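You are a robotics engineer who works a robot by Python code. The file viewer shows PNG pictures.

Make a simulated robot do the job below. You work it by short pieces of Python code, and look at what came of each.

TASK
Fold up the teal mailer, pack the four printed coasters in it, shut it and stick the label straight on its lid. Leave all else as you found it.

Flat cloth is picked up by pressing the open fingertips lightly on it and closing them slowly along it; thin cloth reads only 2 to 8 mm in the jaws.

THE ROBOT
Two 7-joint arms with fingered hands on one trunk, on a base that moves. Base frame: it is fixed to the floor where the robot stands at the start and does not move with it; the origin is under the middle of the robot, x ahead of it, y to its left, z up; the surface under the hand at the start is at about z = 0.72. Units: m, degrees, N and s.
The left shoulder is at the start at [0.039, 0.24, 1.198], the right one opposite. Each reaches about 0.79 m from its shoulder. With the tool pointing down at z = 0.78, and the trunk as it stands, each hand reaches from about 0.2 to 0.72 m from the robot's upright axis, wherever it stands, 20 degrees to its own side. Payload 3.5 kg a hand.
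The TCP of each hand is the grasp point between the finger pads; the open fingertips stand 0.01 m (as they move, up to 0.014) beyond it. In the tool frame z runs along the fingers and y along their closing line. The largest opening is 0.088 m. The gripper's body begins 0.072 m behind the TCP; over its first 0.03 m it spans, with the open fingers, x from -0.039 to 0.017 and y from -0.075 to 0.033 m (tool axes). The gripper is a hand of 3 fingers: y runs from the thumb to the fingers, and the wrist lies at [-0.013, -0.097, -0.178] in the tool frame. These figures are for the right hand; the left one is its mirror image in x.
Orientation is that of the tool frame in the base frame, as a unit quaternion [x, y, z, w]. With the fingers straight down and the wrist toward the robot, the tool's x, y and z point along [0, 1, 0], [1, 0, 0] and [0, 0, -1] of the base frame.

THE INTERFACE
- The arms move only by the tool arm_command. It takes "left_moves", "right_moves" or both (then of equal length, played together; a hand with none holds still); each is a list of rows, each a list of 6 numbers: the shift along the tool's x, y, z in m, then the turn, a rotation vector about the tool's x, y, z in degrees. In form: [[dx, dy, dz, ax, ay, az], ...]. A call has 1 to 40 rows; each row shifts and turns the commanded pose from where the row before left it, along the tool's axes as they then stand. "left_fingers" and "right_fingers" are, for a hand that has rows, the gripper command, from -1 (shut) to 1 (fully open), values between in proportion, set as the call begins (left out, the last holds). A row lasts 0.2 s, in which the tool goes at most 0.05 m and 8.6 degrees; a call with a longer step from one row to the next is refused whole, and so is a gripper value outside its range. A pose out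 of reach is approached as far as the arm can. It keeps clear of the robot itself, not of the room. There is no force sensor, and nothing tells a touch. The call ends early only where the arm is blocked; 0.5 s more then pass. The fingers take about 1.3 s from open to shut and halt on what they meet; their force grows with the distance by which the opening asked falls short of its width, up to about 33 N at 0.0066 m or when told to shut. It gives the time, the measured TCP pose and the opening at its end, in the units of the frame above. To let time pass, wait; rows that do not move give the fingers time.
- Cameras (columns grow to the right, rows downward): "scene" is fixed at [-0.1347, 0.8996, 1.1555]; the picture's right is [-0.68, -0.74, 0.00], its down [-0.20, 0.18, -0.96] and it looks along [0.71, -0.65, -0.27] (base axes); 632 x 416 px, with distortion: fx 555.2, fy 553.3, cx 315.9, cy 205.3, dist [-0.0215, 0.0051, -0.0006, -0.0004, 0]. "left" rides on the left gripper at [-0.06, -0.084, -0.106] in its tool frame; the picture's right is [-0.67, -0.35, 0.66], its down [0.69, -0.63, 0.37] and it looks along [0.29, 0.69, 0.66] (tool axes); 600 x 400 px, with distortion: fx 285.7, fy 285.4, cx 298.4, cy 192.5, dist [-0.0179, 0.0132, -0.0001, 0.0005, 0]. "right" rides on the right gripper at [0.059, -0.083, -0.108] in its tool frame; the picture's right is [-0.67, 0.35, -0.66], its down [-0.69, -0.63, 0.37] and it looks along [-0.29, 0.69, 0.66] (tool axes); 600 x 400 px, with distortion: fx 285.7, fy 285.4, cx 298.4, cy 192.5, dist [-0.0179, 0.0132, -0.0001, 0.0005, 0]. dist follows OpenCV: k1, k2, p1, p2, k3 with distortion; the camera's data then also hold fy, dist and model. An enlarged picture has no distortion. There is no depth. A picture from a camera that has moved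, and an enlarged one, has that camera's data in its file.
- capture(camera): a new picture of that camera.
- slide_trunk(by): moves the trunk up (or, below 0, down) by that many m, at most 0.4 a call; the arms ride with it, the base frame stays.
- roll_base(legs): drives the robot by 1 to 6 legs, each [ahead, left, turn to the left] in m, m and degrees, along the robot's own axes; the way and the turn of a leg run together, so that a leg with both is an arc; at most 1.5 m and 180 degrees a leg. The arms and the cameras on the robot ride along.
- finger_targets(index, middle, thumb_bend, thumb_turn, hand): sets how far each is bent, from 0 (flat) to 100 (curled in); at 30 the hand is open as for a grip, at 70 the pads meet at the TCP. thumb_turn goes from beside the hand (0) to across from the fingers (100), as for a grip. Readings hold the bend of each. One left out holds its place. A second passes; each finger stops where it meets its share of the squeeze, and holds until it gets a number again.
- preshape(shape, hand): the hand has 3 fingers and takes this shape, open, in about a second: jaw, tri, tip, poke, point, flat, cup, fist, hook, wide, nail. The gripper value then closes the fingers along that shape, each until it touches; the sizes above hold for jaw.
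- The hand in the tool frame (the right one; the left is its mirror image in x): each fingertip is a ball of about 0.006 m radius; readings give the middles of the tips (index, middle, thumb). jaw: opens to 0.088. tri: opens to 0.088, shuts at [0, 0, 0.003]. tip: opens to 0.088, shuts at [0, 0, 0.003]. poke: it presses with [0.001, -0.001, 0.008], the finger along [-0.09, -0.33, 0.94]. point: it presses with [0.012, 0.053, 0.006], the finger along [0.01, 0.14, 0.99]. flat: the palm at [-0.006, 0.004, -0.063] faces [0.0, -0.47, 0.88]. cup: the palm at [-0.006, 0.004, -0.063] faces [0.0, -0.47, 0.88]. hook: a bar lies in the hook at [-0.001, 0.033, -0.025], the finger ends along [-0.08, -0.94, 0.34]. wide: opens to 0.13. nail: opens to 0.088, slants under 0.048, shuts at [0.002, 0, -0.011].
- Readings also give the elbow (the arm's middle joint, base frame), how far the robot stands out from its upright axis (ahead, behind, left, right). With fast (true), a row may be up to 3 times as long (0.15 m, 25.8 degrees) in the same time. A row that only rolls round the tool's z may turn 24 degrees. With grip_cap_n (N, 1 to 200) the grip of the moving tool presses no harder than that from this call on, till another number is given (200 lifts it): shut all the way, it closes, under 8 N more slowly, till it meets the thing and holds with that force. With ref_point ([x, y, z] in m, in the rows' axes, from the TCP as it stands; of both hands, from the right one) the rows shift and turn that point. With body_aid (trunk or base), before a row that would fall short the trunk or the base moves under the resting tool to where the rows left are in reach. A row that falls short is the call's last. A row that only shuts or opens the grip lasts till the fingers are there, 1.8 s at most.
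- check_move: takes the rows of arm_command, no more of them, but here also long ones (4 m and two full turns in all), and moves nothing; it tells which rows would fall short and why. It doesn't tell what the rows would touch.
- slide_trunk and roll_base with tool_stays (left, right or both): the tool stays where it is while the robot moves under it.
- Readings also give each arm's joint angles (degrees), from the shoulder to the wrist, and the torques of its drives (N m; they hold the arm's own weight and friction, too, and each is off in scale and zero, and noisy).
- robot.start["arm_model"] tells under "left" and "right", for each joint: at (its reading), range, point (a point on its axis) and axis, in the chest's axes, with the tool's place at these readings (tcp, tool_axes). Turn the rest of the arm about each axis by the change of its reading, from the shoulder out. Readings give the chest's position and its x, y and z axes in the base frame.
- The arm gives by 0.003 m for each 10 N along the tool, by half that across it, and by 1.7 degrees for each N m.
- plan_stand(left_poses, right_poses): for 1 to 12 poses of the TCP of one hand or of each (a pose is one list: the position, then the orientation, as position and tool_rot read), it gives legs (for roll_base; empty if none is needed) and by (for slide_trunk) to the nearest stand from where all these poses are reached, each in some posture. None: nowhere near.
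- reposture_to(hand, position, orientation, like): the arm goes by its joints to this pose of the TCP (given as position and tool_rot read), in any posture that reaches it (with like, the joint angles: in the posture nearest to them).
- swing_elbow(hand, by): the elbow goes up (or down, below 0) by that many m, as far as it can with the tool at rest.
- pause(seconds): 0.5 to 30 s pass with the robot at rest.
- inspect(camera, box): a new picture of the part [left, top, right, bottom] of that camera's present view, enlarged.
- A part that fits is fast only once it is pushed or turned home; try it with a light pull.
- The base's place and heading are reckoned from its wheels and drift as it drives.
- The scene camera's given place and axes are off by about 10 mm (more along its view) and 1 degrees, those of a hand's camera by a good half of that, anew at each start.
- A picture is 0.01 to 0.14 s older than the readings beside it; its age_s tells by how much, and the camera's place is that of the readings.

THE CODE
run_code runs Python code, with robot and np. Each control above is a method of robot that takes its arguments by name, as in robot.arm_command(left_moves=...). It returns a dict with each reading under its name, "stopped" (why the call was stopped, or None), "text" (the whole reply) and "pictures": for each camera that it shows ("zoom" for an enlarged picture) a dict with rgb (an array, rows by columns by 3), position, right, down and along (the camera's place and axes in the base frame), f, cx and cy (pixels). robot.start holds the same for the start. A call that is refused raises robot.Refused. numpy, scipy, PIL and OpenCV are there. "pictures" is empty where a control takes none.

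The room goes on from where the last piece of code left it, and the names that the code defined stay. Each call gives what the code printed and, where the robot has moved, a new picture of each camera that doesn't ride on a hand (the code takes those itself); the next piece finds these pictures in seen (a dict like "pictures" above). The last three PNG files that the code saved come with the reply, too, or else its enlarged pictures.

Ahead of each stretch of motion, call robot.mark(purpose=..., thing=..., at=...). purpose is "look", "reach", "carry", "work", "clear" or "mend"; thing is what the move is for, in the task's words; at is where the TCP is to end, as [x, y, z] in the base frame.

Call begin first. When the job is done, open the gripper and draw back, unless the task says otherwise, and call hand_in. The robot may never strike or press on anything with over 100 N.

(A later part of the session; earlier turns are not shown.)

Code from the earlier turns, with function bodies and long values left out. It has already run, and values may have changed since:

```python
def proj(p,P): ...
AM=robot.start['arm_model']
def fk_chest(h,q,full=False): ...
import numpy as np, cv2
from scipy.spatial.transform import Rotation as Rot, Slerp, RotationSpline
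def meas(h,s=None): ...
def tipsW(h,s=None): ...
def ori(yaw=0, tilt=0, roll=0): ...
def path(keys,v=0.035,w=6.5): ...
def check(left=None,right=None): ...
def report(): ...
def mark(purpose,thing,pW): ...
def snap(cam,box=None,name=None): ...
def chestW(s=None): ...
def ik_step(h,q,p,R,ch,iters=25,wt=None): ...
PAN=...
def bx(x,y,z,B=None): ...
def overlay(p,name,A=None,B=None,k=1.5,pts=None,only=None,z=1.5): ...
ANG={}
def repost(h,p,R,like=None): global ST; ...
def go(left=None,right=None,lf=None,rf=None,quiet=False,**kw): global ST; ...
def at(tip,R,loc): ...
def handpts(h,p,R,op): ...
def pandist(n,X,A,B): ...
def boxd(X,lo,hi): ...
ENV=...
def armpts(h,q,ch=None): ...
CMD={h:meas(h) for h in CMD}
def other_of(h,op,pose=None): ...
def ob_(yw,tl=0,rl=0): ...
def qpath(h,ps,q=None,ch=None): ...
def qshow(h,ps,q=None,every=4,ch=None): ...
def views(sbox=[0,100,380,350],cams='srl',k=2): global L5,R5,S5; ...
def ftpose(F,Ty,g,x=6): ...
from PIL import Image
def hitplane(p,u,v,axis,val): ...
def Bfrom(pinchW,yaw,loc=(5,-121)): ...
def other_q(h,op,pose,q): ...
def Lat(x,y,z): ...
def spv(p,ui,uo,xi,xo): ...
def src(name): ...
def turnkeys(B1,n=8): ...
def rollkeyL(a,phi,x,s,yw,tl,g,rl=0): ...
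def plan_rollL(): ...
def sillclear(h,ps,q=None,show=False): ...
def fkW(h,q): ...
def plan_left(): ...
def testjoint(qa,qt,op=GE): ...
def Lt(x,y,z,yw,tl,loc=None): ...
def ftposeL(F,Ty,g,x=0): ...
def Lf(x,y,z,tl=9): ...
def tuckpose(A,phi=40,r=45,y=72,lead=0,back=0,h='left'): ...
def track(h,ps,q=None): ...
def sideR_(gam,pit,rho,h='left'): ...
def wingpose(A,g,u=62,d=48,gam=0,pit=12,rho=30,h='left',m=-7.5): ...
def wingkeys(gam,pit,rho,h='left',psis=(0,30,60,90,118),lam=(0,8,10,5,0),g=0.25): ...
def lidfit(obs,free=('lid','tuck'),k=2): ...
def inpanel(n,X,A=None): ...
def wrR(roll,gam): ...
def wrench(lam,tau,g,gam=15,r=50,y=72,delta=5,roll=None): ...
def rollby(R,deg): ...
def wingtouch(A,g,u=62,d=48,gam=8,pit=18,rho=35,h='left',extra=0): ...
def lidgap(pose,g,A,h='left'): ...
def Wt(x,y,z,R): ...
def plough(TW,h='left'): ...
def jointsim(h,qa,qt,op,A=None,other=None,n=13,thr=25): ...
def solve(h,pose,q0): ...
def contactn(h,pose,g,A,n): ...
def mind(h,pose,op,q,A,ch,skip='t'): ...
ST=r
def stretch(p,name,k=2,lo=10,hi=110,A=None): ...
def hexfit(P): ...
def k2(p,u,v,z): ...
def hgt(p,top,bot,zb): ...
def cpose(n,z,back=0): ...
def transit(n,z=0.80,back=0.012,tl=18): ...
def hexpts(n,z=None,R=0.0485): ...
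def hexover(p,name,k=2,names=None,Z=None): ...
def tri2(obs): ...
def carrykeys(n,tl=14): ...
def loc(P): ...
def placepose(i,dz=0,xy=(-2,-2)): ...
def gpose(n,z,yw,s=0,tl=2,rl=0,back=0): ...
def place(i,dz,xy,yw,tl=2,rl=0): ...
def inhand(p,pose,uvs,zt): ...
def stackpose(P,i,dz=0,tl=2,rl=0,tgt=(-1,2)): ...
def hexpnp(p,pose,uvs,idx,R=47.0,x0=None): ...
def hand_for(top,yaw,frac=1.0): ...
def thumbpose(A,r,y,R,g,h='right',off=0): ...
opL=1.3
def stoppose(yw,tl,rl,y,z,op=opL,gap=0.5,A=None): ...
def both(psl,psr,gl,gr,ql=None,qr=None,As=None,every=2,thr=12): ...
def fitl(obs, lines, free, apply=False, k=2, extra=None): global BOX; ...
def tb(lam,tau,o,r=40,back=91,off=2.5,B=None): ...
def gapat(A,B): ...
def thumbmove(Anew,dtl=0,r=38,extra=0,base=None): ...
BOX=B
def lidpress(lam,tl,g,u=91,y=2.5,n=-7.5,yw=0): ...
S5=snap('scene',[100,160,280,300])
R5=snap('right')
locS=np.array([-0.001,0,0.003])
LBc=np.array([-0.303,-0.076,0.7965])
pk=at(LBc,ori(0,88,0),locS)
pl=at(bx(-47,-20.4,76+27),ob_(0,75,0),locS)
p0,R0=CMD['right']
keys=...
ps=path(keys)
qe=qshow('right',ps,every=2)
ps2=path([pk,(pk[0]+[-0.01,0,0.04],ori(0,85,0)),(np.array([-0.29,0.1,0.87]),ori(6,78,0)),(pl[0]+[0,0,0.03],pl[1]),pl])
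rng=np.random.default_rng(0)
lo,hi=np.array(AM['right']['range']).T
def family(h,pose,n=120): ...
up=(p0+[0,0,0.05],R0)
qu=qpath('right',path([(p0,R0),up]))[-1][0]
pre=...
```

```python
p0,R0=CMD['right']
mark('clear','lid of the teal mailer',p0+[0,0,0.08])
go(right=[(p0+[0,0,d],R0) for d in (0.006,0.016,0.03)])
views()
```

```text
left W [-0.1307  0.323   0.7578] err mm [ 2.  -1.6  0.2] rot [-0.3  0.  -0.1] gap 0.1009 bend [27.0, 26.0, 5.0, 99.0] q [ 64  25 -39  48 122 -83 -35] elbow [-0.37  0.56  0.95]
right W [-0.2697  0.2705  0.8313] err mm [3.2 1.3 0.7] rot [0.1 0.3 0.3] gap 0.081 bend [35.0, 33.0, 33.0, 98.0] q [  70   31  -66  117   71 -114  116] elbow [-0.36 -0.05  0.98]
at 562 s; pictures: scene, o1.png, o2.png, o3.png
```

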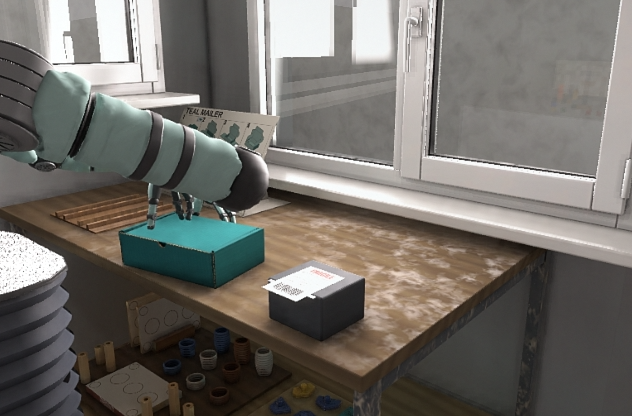

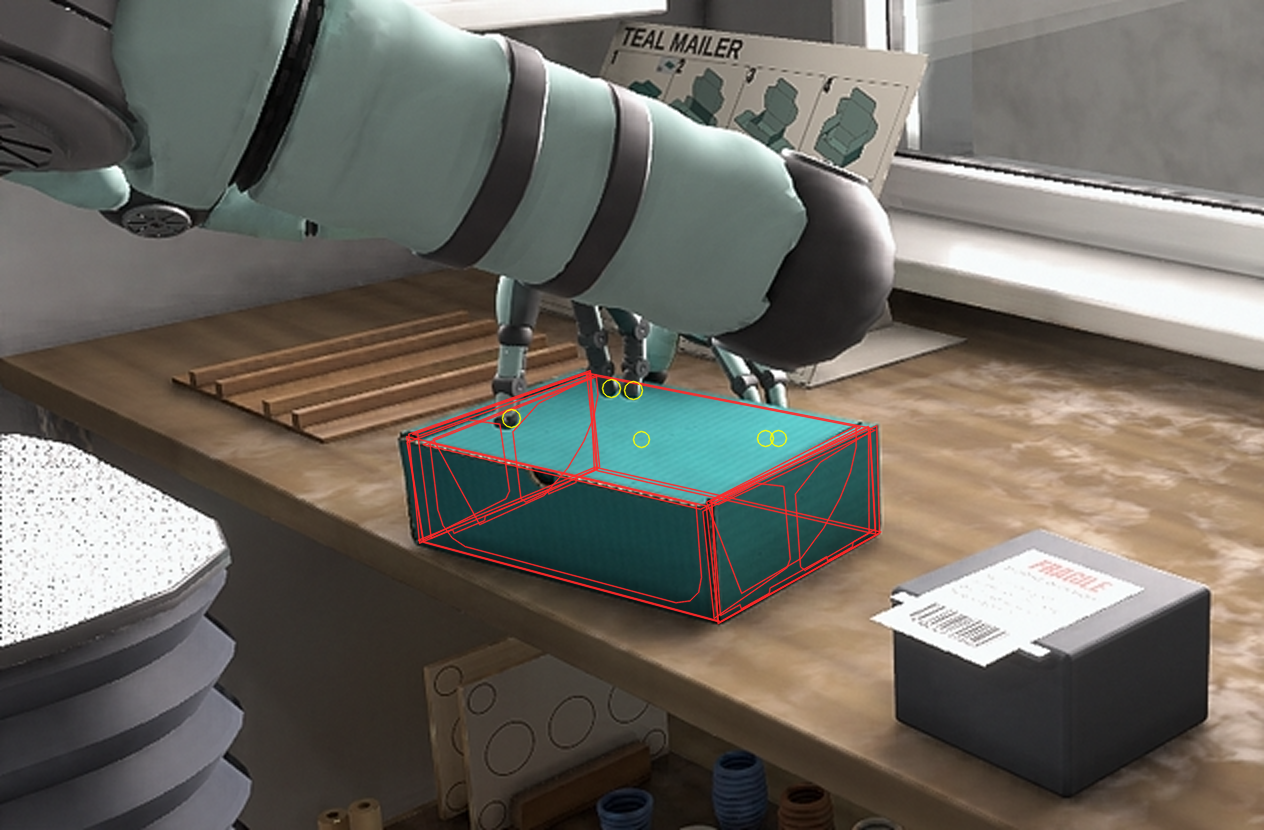

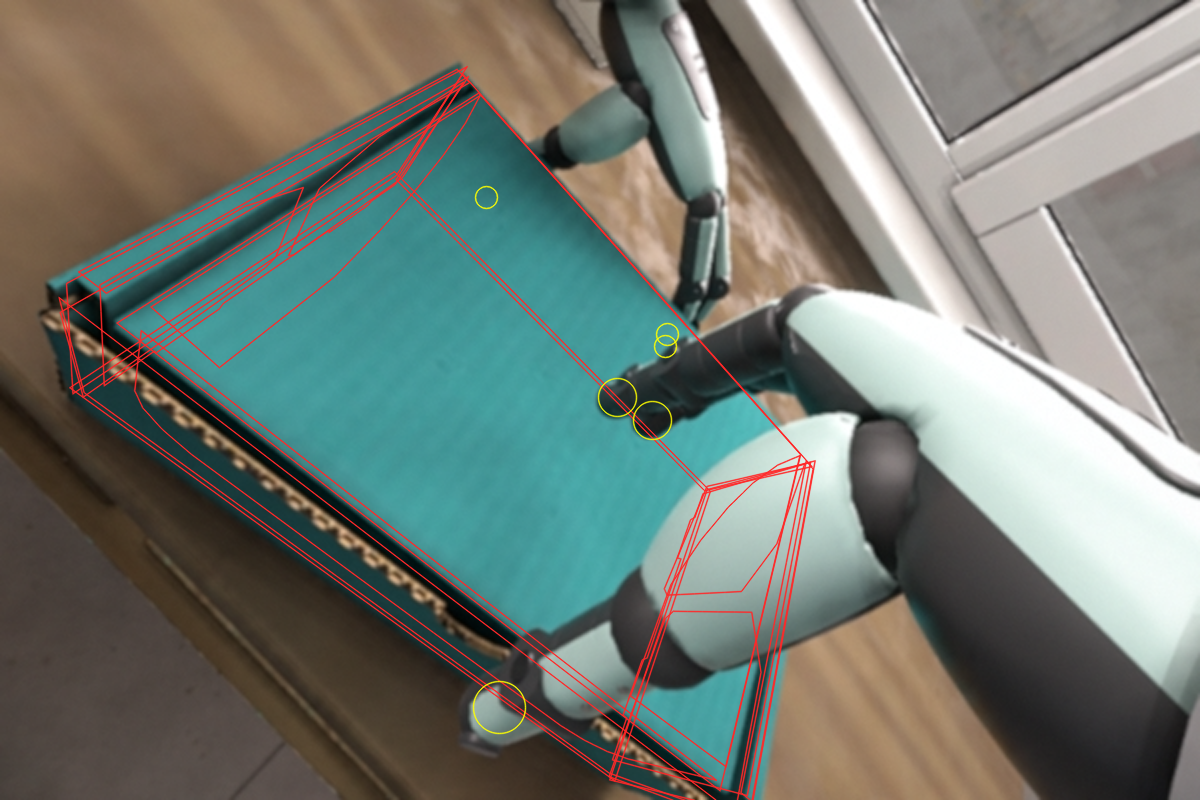

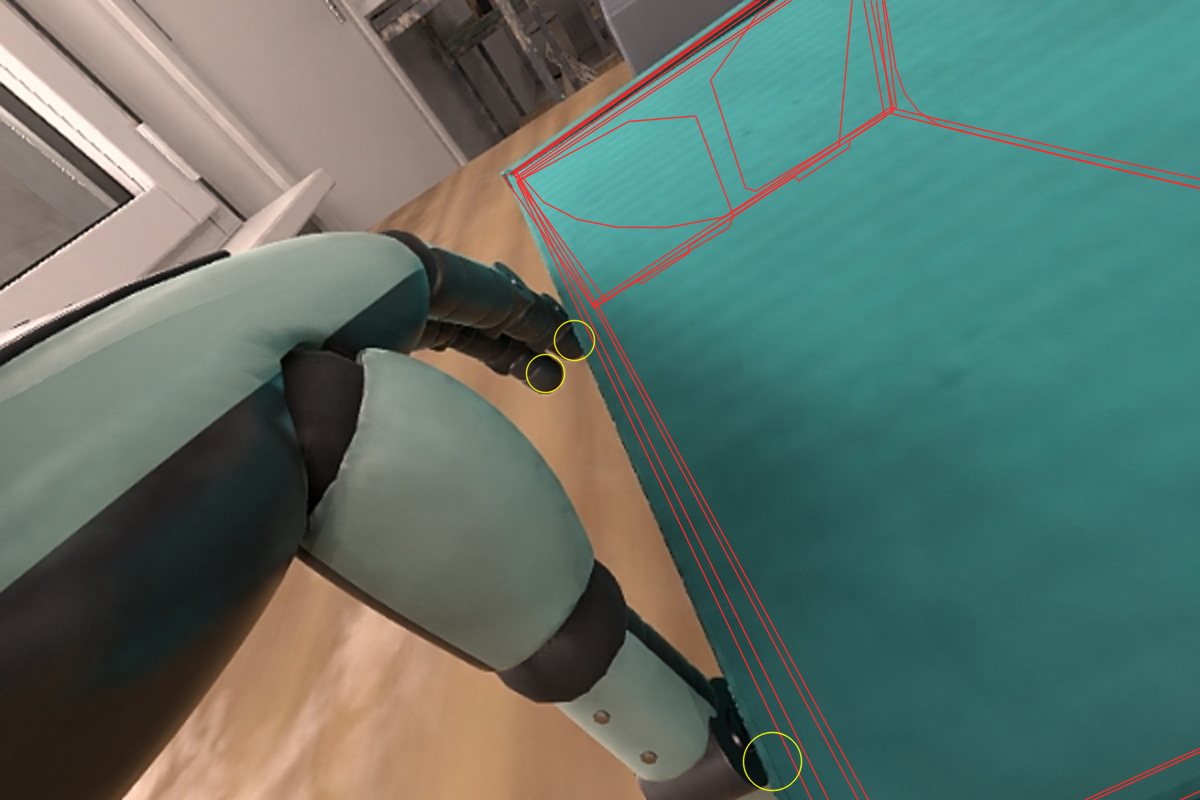

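```python
p1,R1=CMD['right']
up=(p1+[0,0,0.045],R1); qu=qpath('right',path([(p1,R1),up]))[-1][0]; print(np.round(qu))
gP=-0.2
pre=at(LBc+[-0.055,0,0.035],ori(0,70,0),locS)
qt,e,pts_=ik_step('right',[-20,24,0,110,5,45,-15],*pre,chestW(),100); print('target',np.round(qt),e,np.round(pts_,2))
jointsim('right',qu,qt,gP,ANG,other_of('left',opL),20,35)
# what the right camera would see from there
def fakecam(h,pose,base):
    p_,R_=meas(h); T=pose[1]*R_.inv(); c=dict(base)
    c['position']=pose[0]+T.apply(base['position']-p_)
    for k in ('right','down','along'): c[k]=T.apply(base[k])
    return c
LC=np.array([[-0.314,-0.037,0.7965],[-0.314,-0.115,0.7965],[-0.2,-0.115,0.7965],[-0.2,-0.037,0.7965]])
c=fakecam('right',pre,R5); print(np.round(c['position'],3),np.round(proj(c,LC)))
for dx,dz,tl in ((-0.06,0.05,60),(-0.06,0.06,55),(-0.05,0.04,55),(-0.03,0.01,80)):
    pp=at(LBc+[dx,0,dz],ori(0,tl,0),locS); c=fakecam('right',pp,R5); q_,e,_=ik_step('right',qt,*pp,chestW(),100); print(dx,dz,tl,np.round(c['position'],3),np.round(proj(c,LC)).tolist(),np.round(q_))
```

```text
[  75.   32.  -63.  119.   80. -120.  121.]
target [-32.  22.   2. 122.  15.  32.  -9.] 4.215232325186191e-05 [[-0.65  0.09  1.1 ]
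 [-0.66  0.02  1.1 ]
 [-0.72 -0.    1.04]
 [-0.84 -0.08  0.88]
 [-0.75 -0.09  0.84]
 [-0.56 -0.09  0.8 ]
 [-0.51 -0.09  0.82]]
0.00 [-62   3 155] {}
0.05 [-73  19 142] {}
0.11 [-80  34 134] {}
0.16 [-85  46 130] {}
0.21 [-86  54 128] {}
0.26 [-84  58 129] {}
0.32 [-79  56 131] {}
0.37 [-73  48 133] {}
0.42 [-66  35 134] {}
0.47 [-60  15 134] {}
0.53 [-55 -10 132] {}
0.58 [-54 -39 129] {}
0.63 [-56 -72 124] {'box': (31, 't', 'front')}
0.68 [ -64 -109  119] {'box': (23, 't', 'front')}
0.74 [ -76 -146  113] {'box': (21, 't', 'sideR')}
0.79 [ -95 -184  109] {}
0.84 [-119 -222  105] {}
0.89 [-147 -257  104] {'disp': (32, 't'), 'label': (31, 't')}
0.95 [-181 -289  106] {'label': (19, 't')}
1.00 [-217 -317  112] {'label': (48, 't')}
[-0.489 -0.013  0.797] [[169. 263.]
 [269. 338.]
 [221. 301.]
 [156. 252.]]
-0.06 0.05 60 [-0.498 -0.013  0.836] [[160.0, 269.0], [256.0, 340.0], [228.0, 287.0], [166.0, 239.0]] [-35.  22.   6. 132.  24.  12.  -5.]
-0.06 0.06 55 [-0.498 -0.013  0.857] [[153.0, 274.0], [249.0, 343.0], [230.0, 282.0], [170.0, 235.0]] [-36.  21.  10. 138.  28.  -0.  -2.]
-0.05 0.04 55 [-0.488 -0.013  0.837] [[177.0, 253.0], [273.0, 327.0], [244.0, 270.0], [184.0, 221.0]] [-33.  21.   8. 133.  27.   2.  -3.]
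-0.03 0.01 80 [-0.456 -0.013  0.75 ] [[207.0, 232.0], [310.0, 317.0], [232.0, 306.0], [160.0, 251.0]] [-22.  21.  -1. 107.   6.  51. -13.]
at 562 s; pictures: none, as the robot has not moved
```

```python
print(np.round(S5['position'],3))
pre=at(LBc+[-0.06,0,0.05],ori(0,72,0),locS)
qt,e,pts_=ik_step('right',[-20,24,0,110,5,45,-15],*pre,chestW(),100); print('target',np.round(qt),e)
jointsim('right',qu,qt,gP,ANG,other_of('left',opL),20,30)
assert np.linalg.norm(S5['position']-np.array(pts_)[3])>0.25
mark('reach','label',LBc)
if go(right=[(p1+[0,0,0.022],R1),up],rf=gP,quiet=True):
    repost('right',*pre,like=qt)
    views()
```

```text
[-0.86  -0.631  1.16 ]
target [-33.  22.   3. 124.  15.  34.  -9.] 7.29001795732711e-05
0.00 [-62   3 155] {}
0.05 [-73  20 142] {}
0.11 [-81  35 134] {}
0.16 [-86  47 130] {}
0.21 [-88  56 130] {}
0.26 [-86  59 131] {}
0.32 [-82  57 134] {}
0.37 [-76  50 137] {}
0.42 [-69  36 139] {}
0.47 [-63  16 140] {}
0.53 [-58  -9 139] {}
0.58 [-57 -39 136] {}
0.63 [-60 -73 132] {}
0.68 [ -67 -110  128] {}
0.74 [ -80 -148  123] {}
0.79 [ -99 -186  119] {}
0.84 [-123 -223  117] {}
0.89 [-152 -257  117] {'disp': (38, 't'), 'label': (35, 't')}
0.95 [-186 -289  120] {'label': (29, 't')}
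1.00 [-222 -316  127] {}
Traceback (most recent call last):
  File "code330", line 8, in <module>
    repost('right',*pre,like=qt)
    ~~~~~~^^^^^^^^^^^^^^^^^^^^^^
Refused: it found no way there; nothing moved
at 563 s; pictures: scene
```

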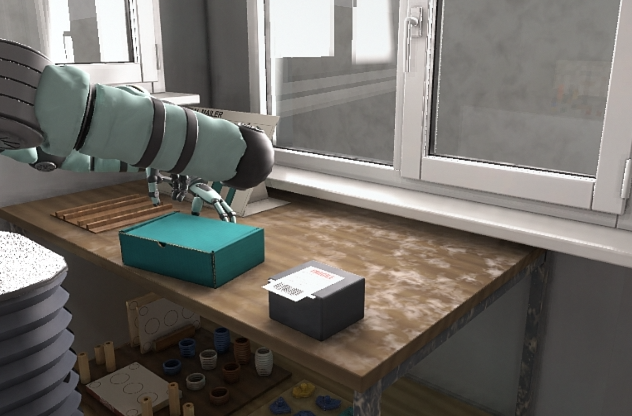

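```python
report()
p2,R2=CMD['right']; qn=np.array(ST['right_joint angles'],float)
def fkW(h,q):
    cp,cR=chestW(); t,A,pts,axs=fk_chest(h,q,True); return cR.apply(t)+cp,cR*Rot.from_matrix(A)
print(fkW('right',qn)[0],p2)
# path along the joint interpolation
ks=[(p2,R2)]+[fkW('right',qn+(qt-qn)*t) for t in np.linspace(0,1,9)[1:-1]]+[pre]
for k_ in ks: print(np.round(k_[0],3),np.round(k_[1].apply([0,0,1]),2),np.round(k_[1].apply([0,1,0]),2))
psA=path(ks); print(len(psA)); r=check(right=psA); print({k:v for k,v in r.items() if k not in ('text','pictures')})
psB=path([(p2,R2),(np.array([-0.25,0.12,0.87]),ori(8,25,0)),(np.array([-0.29,-0.02,0.87]),ori(0,55,0)),pre]); print(len(psB)); check(right=psB); qshow('right',psB,every=2)
```

```text
left W [-0.1308  0.3229  0.7578] err mm [ 1.9 -1.7  0.2] rot [-0.3  0.  -0.1] gap 0.1009 bend [27.0, 26.0, 5.0, 99.0] q [ 64  25 -39  48 122 -83 -35] elbow [-0.37  0.56  0.95]
right W [-0.2702  0.2705  0.8755] err mm [ 2.7  1.3 -0.1] rot [0.1 0.3 0.3] gap 0.046 bend [48.0, 51.0, 47.0, 100.0] q [  75   33  -63  120   81 -120  120] elbow [-0.35 -0.04  1.01]
[-0.2726316   0.26808847  0.87733806] [-0.27290783  0.26915606  0.8755738 ]
[-0.273  0.269  0.876] [-0.05 -0.01 -1.  ] [ 0.98  0.2  -0.05]
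[-0.301  0.301  0.855] [-0.22  0.25 -0.94] [ 0.94  0.33 -0.13]
[-0.308  0.319  0.853] [-0.26  0.5  -0.83] [ 0.91  0.4  -0.04]
[-0.294  0.311  0.86 ] [-0.16  0.7  -0.69] [0.93 0.35 0.14]
[-0.271  0.27   0.862] [ 0.06  0.82 -0.57] [0.92 0.18 0.35]
[-0.255  0.2    0.855] [ 0.35  0.8  -0.48] [ 0.84 -0.04  0.55]
[-0.263  0.108  0.844] [ 0.65  0.63 -0.44] [ 0.67 -0.18  0.72]
[-0.301  0.011  0.838] [ 0.86  0.33 -0.39] [ 0.46 -0.17  0.87]
[-0.366 -0.075  0.847] [ 0.95  0.   -0.31] [0.31 0.   0.95]
27
every row is in reach
right fingertips at the last pose, as now bent (base frame): [[0.486, 0.462, 0.871], [0.472, 0.461, 0.872], [0.479, 0.478, 0.823]]
{'stopped': None, 'every row is in reach': '', 'right fingertips at the last pose, as now bent (base frame)': [[0.486, 0.462, 0.871], [0.472, 0.461, 0.872], [0.479, 0.478, 0.823]]}
13
every row is in reach
right fingertips at the last pose, as now bent (base frame): [[0.486, 0.462, 0.871], [0.472, 0.461, 0.871], [0.479, 0.478, 0.823]]
0 [  71   38  -62  125   72 -117  118] e0.000 elb [-0.36 -0.08  1.  ] wr [-0.36  0.21  1.05]
2 [  62   50  -62  134   52 -108  113] e0.000 elb [-0.4  -0.14  0.99] wr [-0.39  0.14  1.02]
4 [ 52  62 -63 140  30 -95 112] e0.000 elb [-0.46 -0.2   1.  ] wr [-0.41  0.08  0.99]
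6 [ 41  73 -64 143   3 -87 119] e0.000 elb [-0.51 -0.24  1.02] wr [-0.44  0.03  0.95]
8 [ 29  80 -65 141 -23 -87 135] e0.000 elb [-0.56 -0.26  1.03] wr [-0.48 -0.01  0.91]
10 [ 17  83 -66 136 -42 -95 152] e0.000 elb [-0.6  -0.27  1.04] wr [-0.51 -0.05  0.87]
12 [   4   80  -65  126  -59 -108  170] e0.000 elb [-0.64 -0.27  1.02] wr [-0.56 -0.09  0.81]
at 563 s; pictures: scene
```

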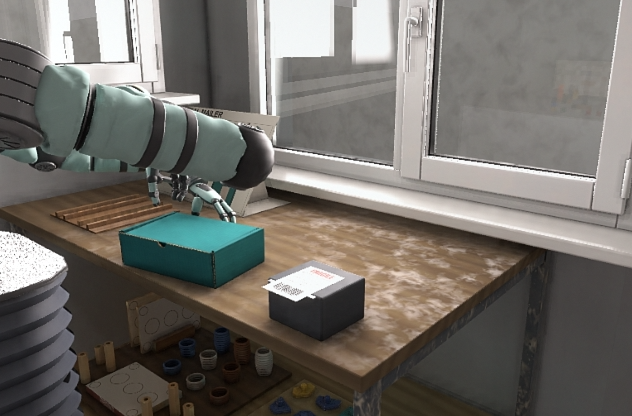

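```python
pk=at(LBc,ori(0,88,0),locS); pr2=at(LBc+[-0.025,0,0.002],ori(0,86,0),locS)
tail=[pr2,pk,(pk[0]+[-0.01,0,0.04],ori(0,85,0)),(np.array([-0.29,0.1,0.87]),ori(6,78,0)),(pl[0]+[0,0,0.03],pl[1]),pl]
for nm,ps in (('A',psA),('B',psB)):
    full=ps+path([pre]+tail); print(nm,len(full)); check(right=full)
    qshow('right',full,every=3)
```

```text
A 45
every row is in reach
right fingertips at the last pose, as now bent (base frame): [[0.824, 0.396, 0.848], [0.81, 0.393, 0.849], [0.814, 0.408, 0.799]]
0 [  71   32  -60  120   78 -113  115] e0.000 elb [-0.36 -0.05  0.99] wr [-0.35  0.23  1.05]
3 [ 60  32 -54 120  70 -92 100] e0.000 elb [-0.39 -0.07  0.94] wr [-0.35  0.2   1.02]
6 [ 47  34 -48 121  60 -70  86] e0.000 elb [-0.44 -0.09  0.9 ] wr [-0.35  0.17  0.99]
9 [ 35  35 -42 122  48 -50  75] e0.000 elb [-0.49 -0.11  0.87] wr [-0.36  0.13  0.95]
12 [ 21  35 -34 122  32 -30  67] e0.000 elb [-0.56 -0.13  0.85] wr [-0.37  0.08  0.91]
15 [  6  32 -24 123  16 -16  59] e0.000 elb [-0.64 -0.12  0.83] wr [-0.41  0.04  0.87]
18 [ -5  26 -15 123   4  -4  50] e0.000 elb [-0.7  -0.1   0.83] wr [-0.44  0.    0.84]
21 [-17  20  -5 123  -6   8  40] e0.000 elb [-0.76 -0.07  0.84] wr [-0.48 -0.03  0.83]
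24 [-26  13   4 123 -14  23  29] e0.000 elb [-0.81 -0.04  0.85] wr [-0.53 -0.07  0.81]
27 [-27   5  11 114 -21  46  14] e0.000 elb [-0.82 -0.    0.85] wr [-0.55 -0.09  0.77]
30 [-12   4  13  94 -24  63   4] e0.000 elb [-0.74 -0.    0.81] wr [-0.49 -0.09  0.71]
33 [-18   5  12 111 -21  46  12] e0.000 elb [-0.77 -0.01  0.82] wr [-0.5  -0.08  0.77]
36 [-19   0  -1 120 -25  32  12] e0.000 elb [-0.78  0.03  0.82] wr [-0.49  0.    0.8 ]
39 [-17  -9 -14 120 -30  24   6] e0.000 elb [-0.76  0.08  0.82] wr [-0.47  0.1   0.81]
42 [-12 -18 -22 109 -32  23  -3] e0.000 elb [-0.73  0.13  0.83] wr [-0.45  0.19  0.81]
44 [-11 -19 -19 100 -32  31  -7] e0.000 elb [-0.72  0.13  0.83] wr [-0.45  0.2   0.78]
B 31
right hand would fall short: row 15, 16, 17 (row 15: joint 7 at its end (1 is at the shoulder); short by 0.003 m and 1.0 degrees; another posture of the arm reaches the last pose; with body_aid the robot looks for a place from which the rows are in reach)
right fingertips at the last pose, as now bent (base frame): [[0.823, 0.396, 0.848], [0.81, 0.393, 0.848], [0.814, 0.408, 0.799]]
0 [  71   38  -62  125   72 -117  118] e0.000 elb [-0.36 -0.08  1.  ] wr [-0.36  0.21  1.05]
3 [  57   56  -62  138   41 -102  112] e0.000 elb [-0.43 -0.17  0.99] wr [-0.4   0.11  1.01]
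6 [ 41  73 -64 143   3 -87 119] e0.000 elb [-0.51 -0.24  1.02] wr [-0.44  0.03  0.95]
9 [ 23  82 -65 139 -33 -90 143] e0.000 elb [-0.58 -0.27  1.03] wr [-0.49 -0.03  0.89]
12 [   4   80  -65  126  -59 -108  170] e0.000 elb [-0.64 -0.27  1.02] wr [-0.56 -0.09  0.81]
15 [ -6  53 -39 100 -90 -93 172] e0.031 elb [-0.69 -0.21  0.91] wr [-0.52 -0.09  0.72]
18 [ -7  57 -35 108 -87 -87 171] e0.000 elb [-0.69 -0.22  0.92] wr [-0.5  -0.09  0.76]
21 [ -2  57 -42 119 -83 -80 155] e0.000 elb [-0.67 -0.22  0.92] wr [-0.5  -0.03  0.79]
24 [  8  45 -51 123 -79 -72 133] e0.000 elb [-0.63 -0.17  0.87] wr [-0.48  0.07  0.81]
27 [ 19  29 -58 115 -76 -68 120] e0.000 elb [-0.58 -0.09  0.83] wr [-0.46  0.16  0.82]
30 [ 21  22 -60 102 -80 -69 126] e0.000 elb [-0.57 -0.06  0.82] wr [-0.45  0.2   0.78]
at 563 s; pictures: scene
```

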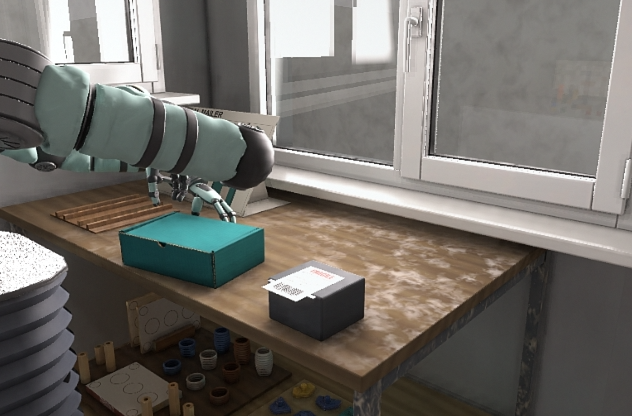

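```python
def mk(mids): return path([(p2,R2)]+[(np.array(p_),R_) for p_,R_ in mids]+[pre],v=0.04,w=7)
cands={'C':[([-0.265,0.22,0.865],ks[2][1]),([-0.26,0.14,0.86],ks[4][1]),([-0.285,0.04,0.855],ks[6][1])],
       'D':[([-0.265,0.20,0.865],ori(10,8,25)),([-0.27,0.10,0.855],ori(15,35,28)),([-0.31,0.0,0.85],ori(8,58,12))],
       'E':[([-0.27,0.21,0.86],ori(12,5,30)),([-0.275,0.11,0.855],ori(12,30,40)),([-0.31,0.0,0.85],ori(8,58,20))]}
PS={}
for nm,m in cands.items():
    ps=mk(m); PS[nm]=ps; full=ps+path([pre]+tail); print(nm,len(ps),len(full)); check(right=full)
    qshow('right',ps,every=2)
```

```text
C 24 42
every row is in reach
right fingertips at the last pose, as now bent (base frame): [[0.824, 0.396, 0.848], [0.81, 0.393, 0.848], [0.814, 0.408, 0.799]]
0 [  70   35  -58  120   79 -110  110] e0.000 elb [-0.36 -0.07  0.99] wr [-0.34  0.21  1.06]
2 [ 60  41 -48 119  79 -92  92] e0.000 elb [-0.4  -0.11  0.97] wr [-0.31  0.15  1.04]
4 [ 50  45 -41 119  80 -78  78] e0.000 elb [-0.43 -0.14  0.95] wr [-0.3   0.1   1.02]
6 [ 40  48 -34 121  77 -65  66] e0.000 elb [-0.48 -0.16  0.93] wr [-0.31  0.06  1.  ]
8 [ 25  49 -25 122  75 -46  49] e0.000 elb [-0.54 -0.18  0.9 ] wr [-0.33  0.01  0.95]
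10 [ 15  50 -21 120  83 -29  28] e0.000 elb [-0.59 -0.2   0.9 ] wr [-0.36 -0.03  0.92]
12 [  6  49 -16 121  86 -17  13] e0.000 elb [-0.63 -0.2   0.89] wr [-0.39 -0.05  0.89]
14 [ -4  46 -13 124  79  -4   2] e0.000 elb [-0.68 -0.19  0.88] wr [-0.43 -0.06  0.87]
16 [-11  45 -12 125  69  11  -7] e0.000 elb [-0.72 -0.18  0.89] wr [-0.46 -0.06  0.86]
18 [-17  44 -11 125  59  21 -12] e0.000 elb [-0.75 -0.18  0.9 ] wr [-0.49 -0.07  0.84]
20 [-24  41  -9 125  49  30 -19] e0.000 elb [-0.78 -0.16  0.9 ] wr [-0.52 -0.08  0.83]
22 [-30  36  -6 124  39  39 -27] e0.000 elb [-0.81 -0.14  0.91] wr [-0.55 -0.08  0.82]
23 [-33  34  -4 124  35  42 -31] e0.000 elb [-0.83 -0.13  0.91] wr [-0.56 -0.09  0.81]
D 16 34
right hand would fall short: row 31 (row 31: the arm would meet the robot's body; short by 0.007 m and 0.0 degrees; another posture of the arm reaches the last pose; with body_aid the robot looks for a place from which the rows are in reach)
right fingertips at the last pose, as now bent (base frame): [[0.823, 0.396, 0.848], [0.81, 0.393, 0.849], [0.814, 0.408, 0.799]]
0 [  68   37  -58  123   73 -110  115] e0.000 elb [-0.37 -0.08  0.99] wr [-0.35  0.2   1.05]
2 [ 54  47 -50 130  58 -90 107] e0.000 elb [-0.42 -0.14  0.96] wr [-0.36  0.13  1.02]
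4 [ 39  55 -44 135  40 -70 102] e0.000 elb [-0.49 -0.19  0.95] wr [-0.38  0.07  0.99]
6 [ 19  60 -36 137  12 -51 102] e0.000 elb [-0.57 -0.22  0.94] wr [-0.42  0.02  0.94]
8 [  4  58 -27 136 -10 -40 104] e0.000 elb [-0.64 -0.22  0.93] wr [-0.44 -0.01  0.92]
10 [-10  49 -18 135 -35 -31 106] e0.000 elb [-0.71 -0.2   0.9 ] wr [-0.48 -0.03  0.89]
12 [-22  31  -7 132 -73 -14 115] e0.000 elb [-0.78 -0.12  0.87] wr [-0.51 -0.04  0.86]
14 [ -29   37   -8  127 -111  -35  159] e0.000 elb [-0.81 -0.15  0.91] wr [-0.54 -0.07  0.83]
15 [ -32   39   -8  124 -115  -47  166] e0.000 elb [-0.82 -0.15  0.92] wr [-0.57 -0.09  0.81]
E 19 37
every row is in reach
right fingertips at the last pose, as now bent (base frame): [[0.823, 0.396, 0.848], [0.81, 0.393, 0.849], [0.814, 0.408, 0.799]]
0 [  69   36  -58  122   75 -110  114] e0.000 elb [-0.37 -0.07  0.99] wr [-0.35  0.21  1.05]
2 [ 56  43 -50 126  65 -91 103] e0.000 elb [-0.41 -0.12  0.96] wr [-0.35  0.15  1.03]
4 [ 43  50 -44 130  54 -74  97] e0.000 elb [-0.47 -0.17  0.94] wr [-0.36  0.09  1.  ]
6 [ 25  54 -35 135  34 -56  95] e0.000 elb [-0.55 -0.2   0.92] wr [-0.4   0.04  0.96]
8 [  7  53 -24 135  14 -40  96] e0.000 elb [-0.63 -0.21  0.91] wr [-0.43 -0.    0.93]
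10 [ -5  48 -17 135  -2 -31  94] e0.000 elb [-0.68 -0.2   0.89] wr [-0.45 -0.02  0.91]
12 [-15  37 -10 134 -21 -21  89] e0.000 elb [-0.74 -0.15  0.87] wr [-0.48 -0.03  0.88]
14 [-22  21  -2 132 -41  -4  81] e0.000 elb [-0.79 -0.08  0.85] wr [-0.51 -0.04  0.86]
16 [-26   4  10 128 -52  19  67] e0.000 elb [-0.81  0.01  0.84] wr [-0.53 -0.06  0.83]
18 [-27  -6  21 124 -52  40  47] e0.000 elb [-0.81  0.05  0.85] wr [-0.56 -0.09  0.81]
at 563 s; pictures: scene
```

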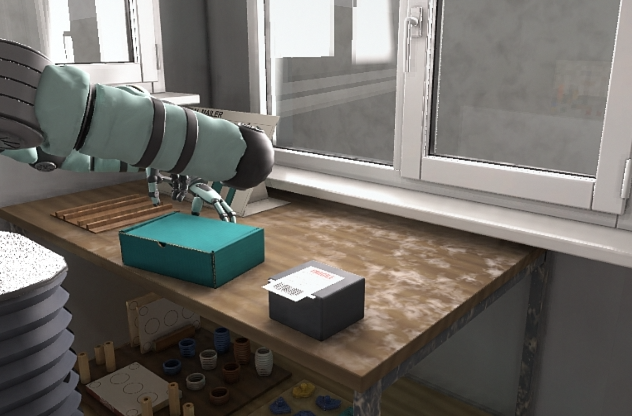

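```python
psC=PS['C']
for i,ps_ in enumerate(psC):
    q=qpath('right',psC[:i+1])[-1][0]
    H=handpts('right',*ps_,gP); H.update(armpts('right',q))
    d={n:min((1000*(boxd(X,*ENV[n])-r).min(),k) for k,(X,r) in H.items()) for n in ('label','disp','table')}
    db=min((1000*(pandist(n,X,ANG,BOX)-r).min(),k) for k,(X,r) in H.items() for n in PAN)
    print(i,np.round(ps_[0],3),{n:(int(v[0]),v[1]) for n,v in d.items()},int(db[0]),db[1])
```

```text
0 [-0.271  0.264  0.873] {'label': (136, 'upper'), 'disp': (147, 'upper'), 'table': (140, 'm')} 67 m
1 [-0.27   0.258  0.871] {'label': (128, 'upper'), 'disp': (141, 'upper'), 'table': (136, 'm')} 63 m
2 [-0.269  0.25   0.87 ] {'label': (123, 'upper'), 'disp': (139, 'upper'), 'table': (133, 'm')} 60 m
3 [-0.267  0.241  0.868] {'label': (122, 'upper'), 'disp': (141, 'upper'), 'table': (131, 'm')} 58 m
4 [-0.266  0.231  0.866] {'label': (125, 'upper'), 'disp': (146, 'upper'), 'table': (130, 'm')} 57 m
5 [-0.265  0.22   0.865] {'label': (129, 'fore'), 'disp': (146, 'fore'), 'table': (129, 'm')} 57 m
6 [-0.264  0.207  0.864] {'label': (127, 'fore'), 'disp': (143, 'fore'), 'table': (130, 'm')} 57 m
7 [-0.262  0.192  0.863] {'label': (120, 'fore'), 'disp': (134, 'fore'), 'table': (131, 'm')} 57 t
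8 [-0.261  0.175  0.862] {'label': (109, 'fore'), 'disp': (111, 'wrist'), 'table': (128, 't')} 55 t
9 [-0.26   0.157  0.861] {'label': (93, 'wrist'), 'disp': (90, 'wrist'), 'table': (125, 't')} 52 t
10 [-0.26  0.14  0.86] {'label': (75, 'wrist'), 'disp': (75, 'wrist'), 'table': (123, 't')} 51 t
11 [-0.261  0.124  0.859] {'label': (64, 'wrist'), 'disp': (66, 'wrist'), 'table': (121, 't')} 52 t
12 [-0.264  0.107  0.858] {'label': (55, 'wrist'), 'disp': (66, 'wrist'), 'table': (119, 't')} 57 t
13 [-0.268  0.09   0.858] {'label': (52, 'wrist'), 'disp': (71, 'wrist'), 'table': (116, 't')} 65 t
14 [-0.273  0.073  0.857] {'label': (56, 'wrist'), 'disp': (78, 'palm'), 'table': (114, 't')} 76 t
15 [-0.279  0.057  0.856] {'label': (63, 'wrist'), 'disp': (79, 't'), 'table': (112, 't')} 89 t
16 [-0.285  0.04   0.855] {'label': (69, 'palm'), 'disp': (69, 't'), 'table': (109, 't')} 103 t
17 [-0.292  0.023  0.854] {'label': (63, 't'), 'disp': (57, 't'), 'table': (107, 't')} 118 t
18 [-0.301  0.007  0.853] {'label': (52, 't'), 'disp': (49, 't'), 'table': (105, 't')} 135 t
19 [-0.311 -0.009  0.852] {'label': (40, 't'), 'disp': (47, 't'), 'table': (103, 't')} 153 t
20 [-0.323 -0.026  0.851] {'label': (32, 't'), 'disp': (53, 't'), 'table': (102, 't')} 172 t
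21 [-0.336 -0.042  0.85 ] {'label': (35, 't'), 'disp': (62, 't'), 'table': (103, 't')} 192 t
22 [-0.351 -0.059  0.849] {'label': (44, 't'), 'disp': (74, 't'), 'table': (105, 't')} 214 t
23 [-0.366 -0.075  0.847] {'label': (56, 't'), 'disp': (87, 't'), 'table': (110, 't')} 235 i
at 563 s; pictures: none, as the robot has not moved
```

```python
report()
assert np.linalg.norm(CMD['right'][0]-p2)<1e-6 and np.linalg.norm(meas('right')[0]-p2)<0.006
mark('reach','label',LBc)
ok=go(right=psC); print(ok)
S6=snap('scene',[90,170,400,370]); R6=snap('right')
overlay(S6,'o1.png',k=2,pts=tipsW('right'))
im=cv2.resize(R6['rgb'],None,fx=2,fy=2,interpolation=cv2.INTER_CUBIC)
for uv in (proj(R6,LC)+0.5)*2-0.5: cv2.circle(im,tuple(np.round(uv).astype(int)),3,(255,0,0),1,cv2.LINE_AA)
Image.fromarray(im).save('o2.png')
```

```text
left W [-0.1308  0.3229  0.7578] err mm [ 1.9 -1.7  0.2] rot [-0.3  0.  -0.1] gap 0.1009 bend [27.0, 26.0, 5.0, 99.0] q [ 64  25 -39  48 122 -83 -35] elbow [-0.37  0.56  0.95]
right W [-0.2702  0.2705  0.8755] err mm [ 2.7  1.3 -0.1] rot [0.1 0.3 0.3] gap 0.046 bend [48.0, 51.0, 47.0, 100.0] q [  75   33  -63  120   81 -120  120] elbow [-0.35 -0.04  1.01]
left W [-0.1311  0.3222  0.758 ] err mm [ 1.6 -2.4  0.4] rot [-0.1  0.1 -0.2] gap 0.1009 bend [27.0, 26.0, 5.0, 99.0] q [ 64  25 -40  48 123 -82 -36] elbow [-0.37  0.56  0.96]
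right W [-0.364  -0.0717  0.8493] err mm [1.8 3.3 1.9] rot [ 0.2  0.1 -0.2] gap 0.0358 bend [54.0, 54.0, 52.0, 100.0] q [-32  36  -6 124  38  44 -34] elbow [-0.83 -0.14  0.92]
True
at 569 s; pictures: scene, o1.png, o2.png
```

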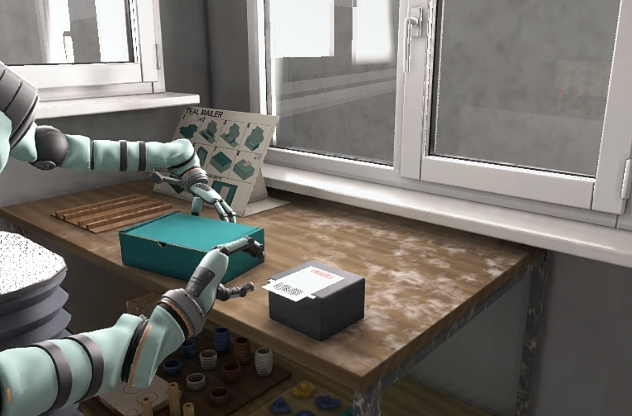

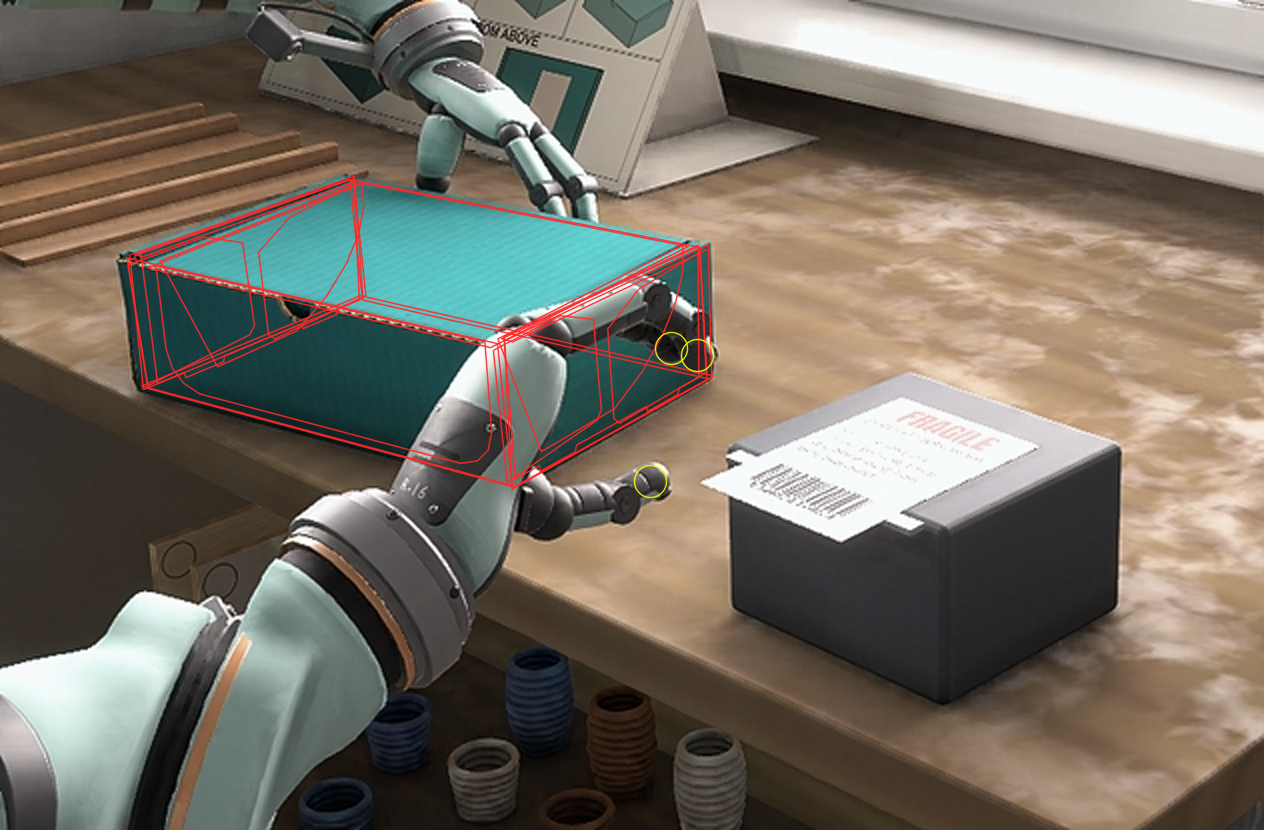

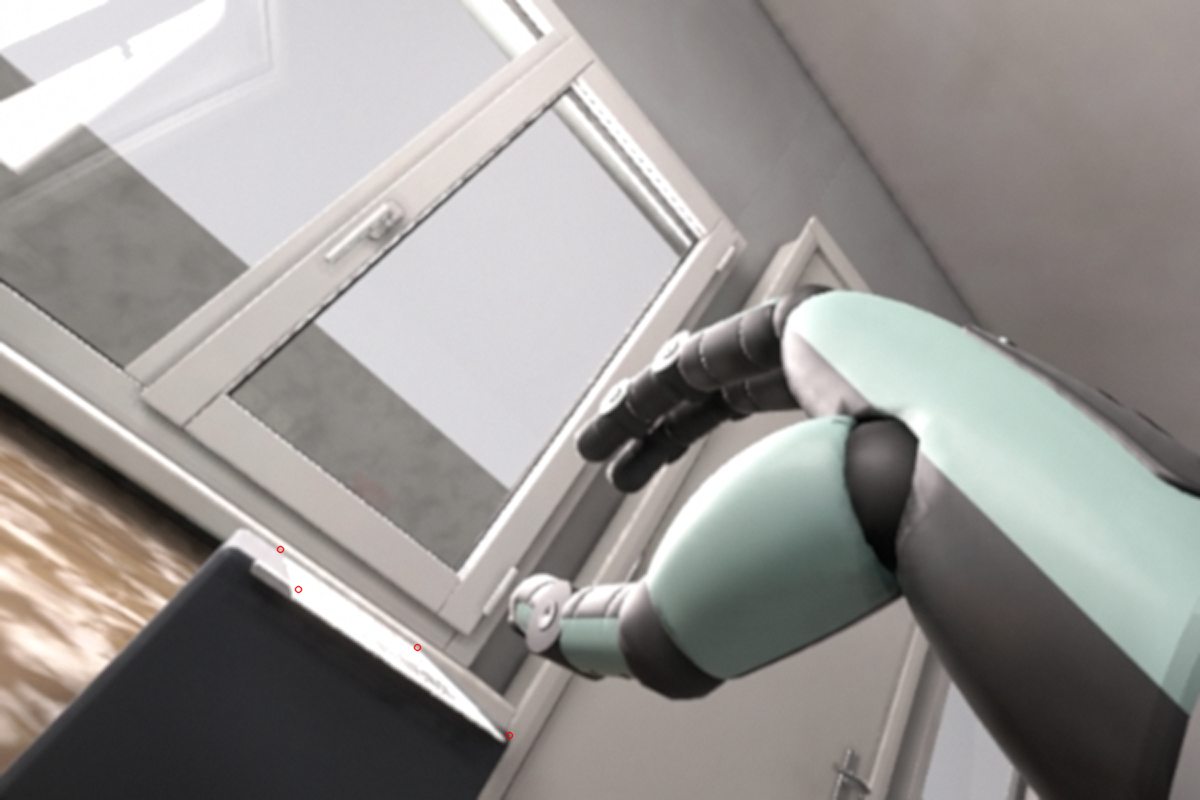

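```python
R7=snap('right',[105,255,275,385]); S7=snap('scene',[252,255,357,325])
for p,n in ((R7,'o1.png'),(S7,'o2.png')):
    im=cv2.resize(p['rgb'],None,fx=2,fy=2,interpolation=cv2.INTER_CUBIC)
    g=np.clip((im.astype(float)-120)/135,0,1)**1.5*255 if p is R7 else im
    im=np.ascontiguousarray(g.astype(np.uint8))
    for uv in (proj(p,LC)+0.5)*2-0.5: cv2.circle(im,tuple(np.round(uv).astype(int)),4,(255,0,0),1,cv2.LINE_AA)
    Image.fromarray(im).save(n); print(im.shape,np.round((proj(p,LC)+0.5)*2-0.5).tolist(),np.round(p['position'],4))
C7=snap('scene',[170,105,280,215]); Image.fromarray(cv2.resize(C7['rgb'],None,fx=2,fy=2,interpolation=cv2.INTER_CUBIC)).save('o3.png')
```

```text
(792, 1200, 3) [[351.0, 240.0], [991.0, 681.0], [713.0, 414.0], [296.0, 120.0]] [-0.491  -0.0101  0.8095]
(830, 1264, 3) [[121.0, 374.0], [548.0, 545.0], [1113.0, 272.0], [694.0, 130.0]] [-0.86   -0.6315  1.1597]
at 569 s; pictures: o1.png, o2.png, o3.png
```

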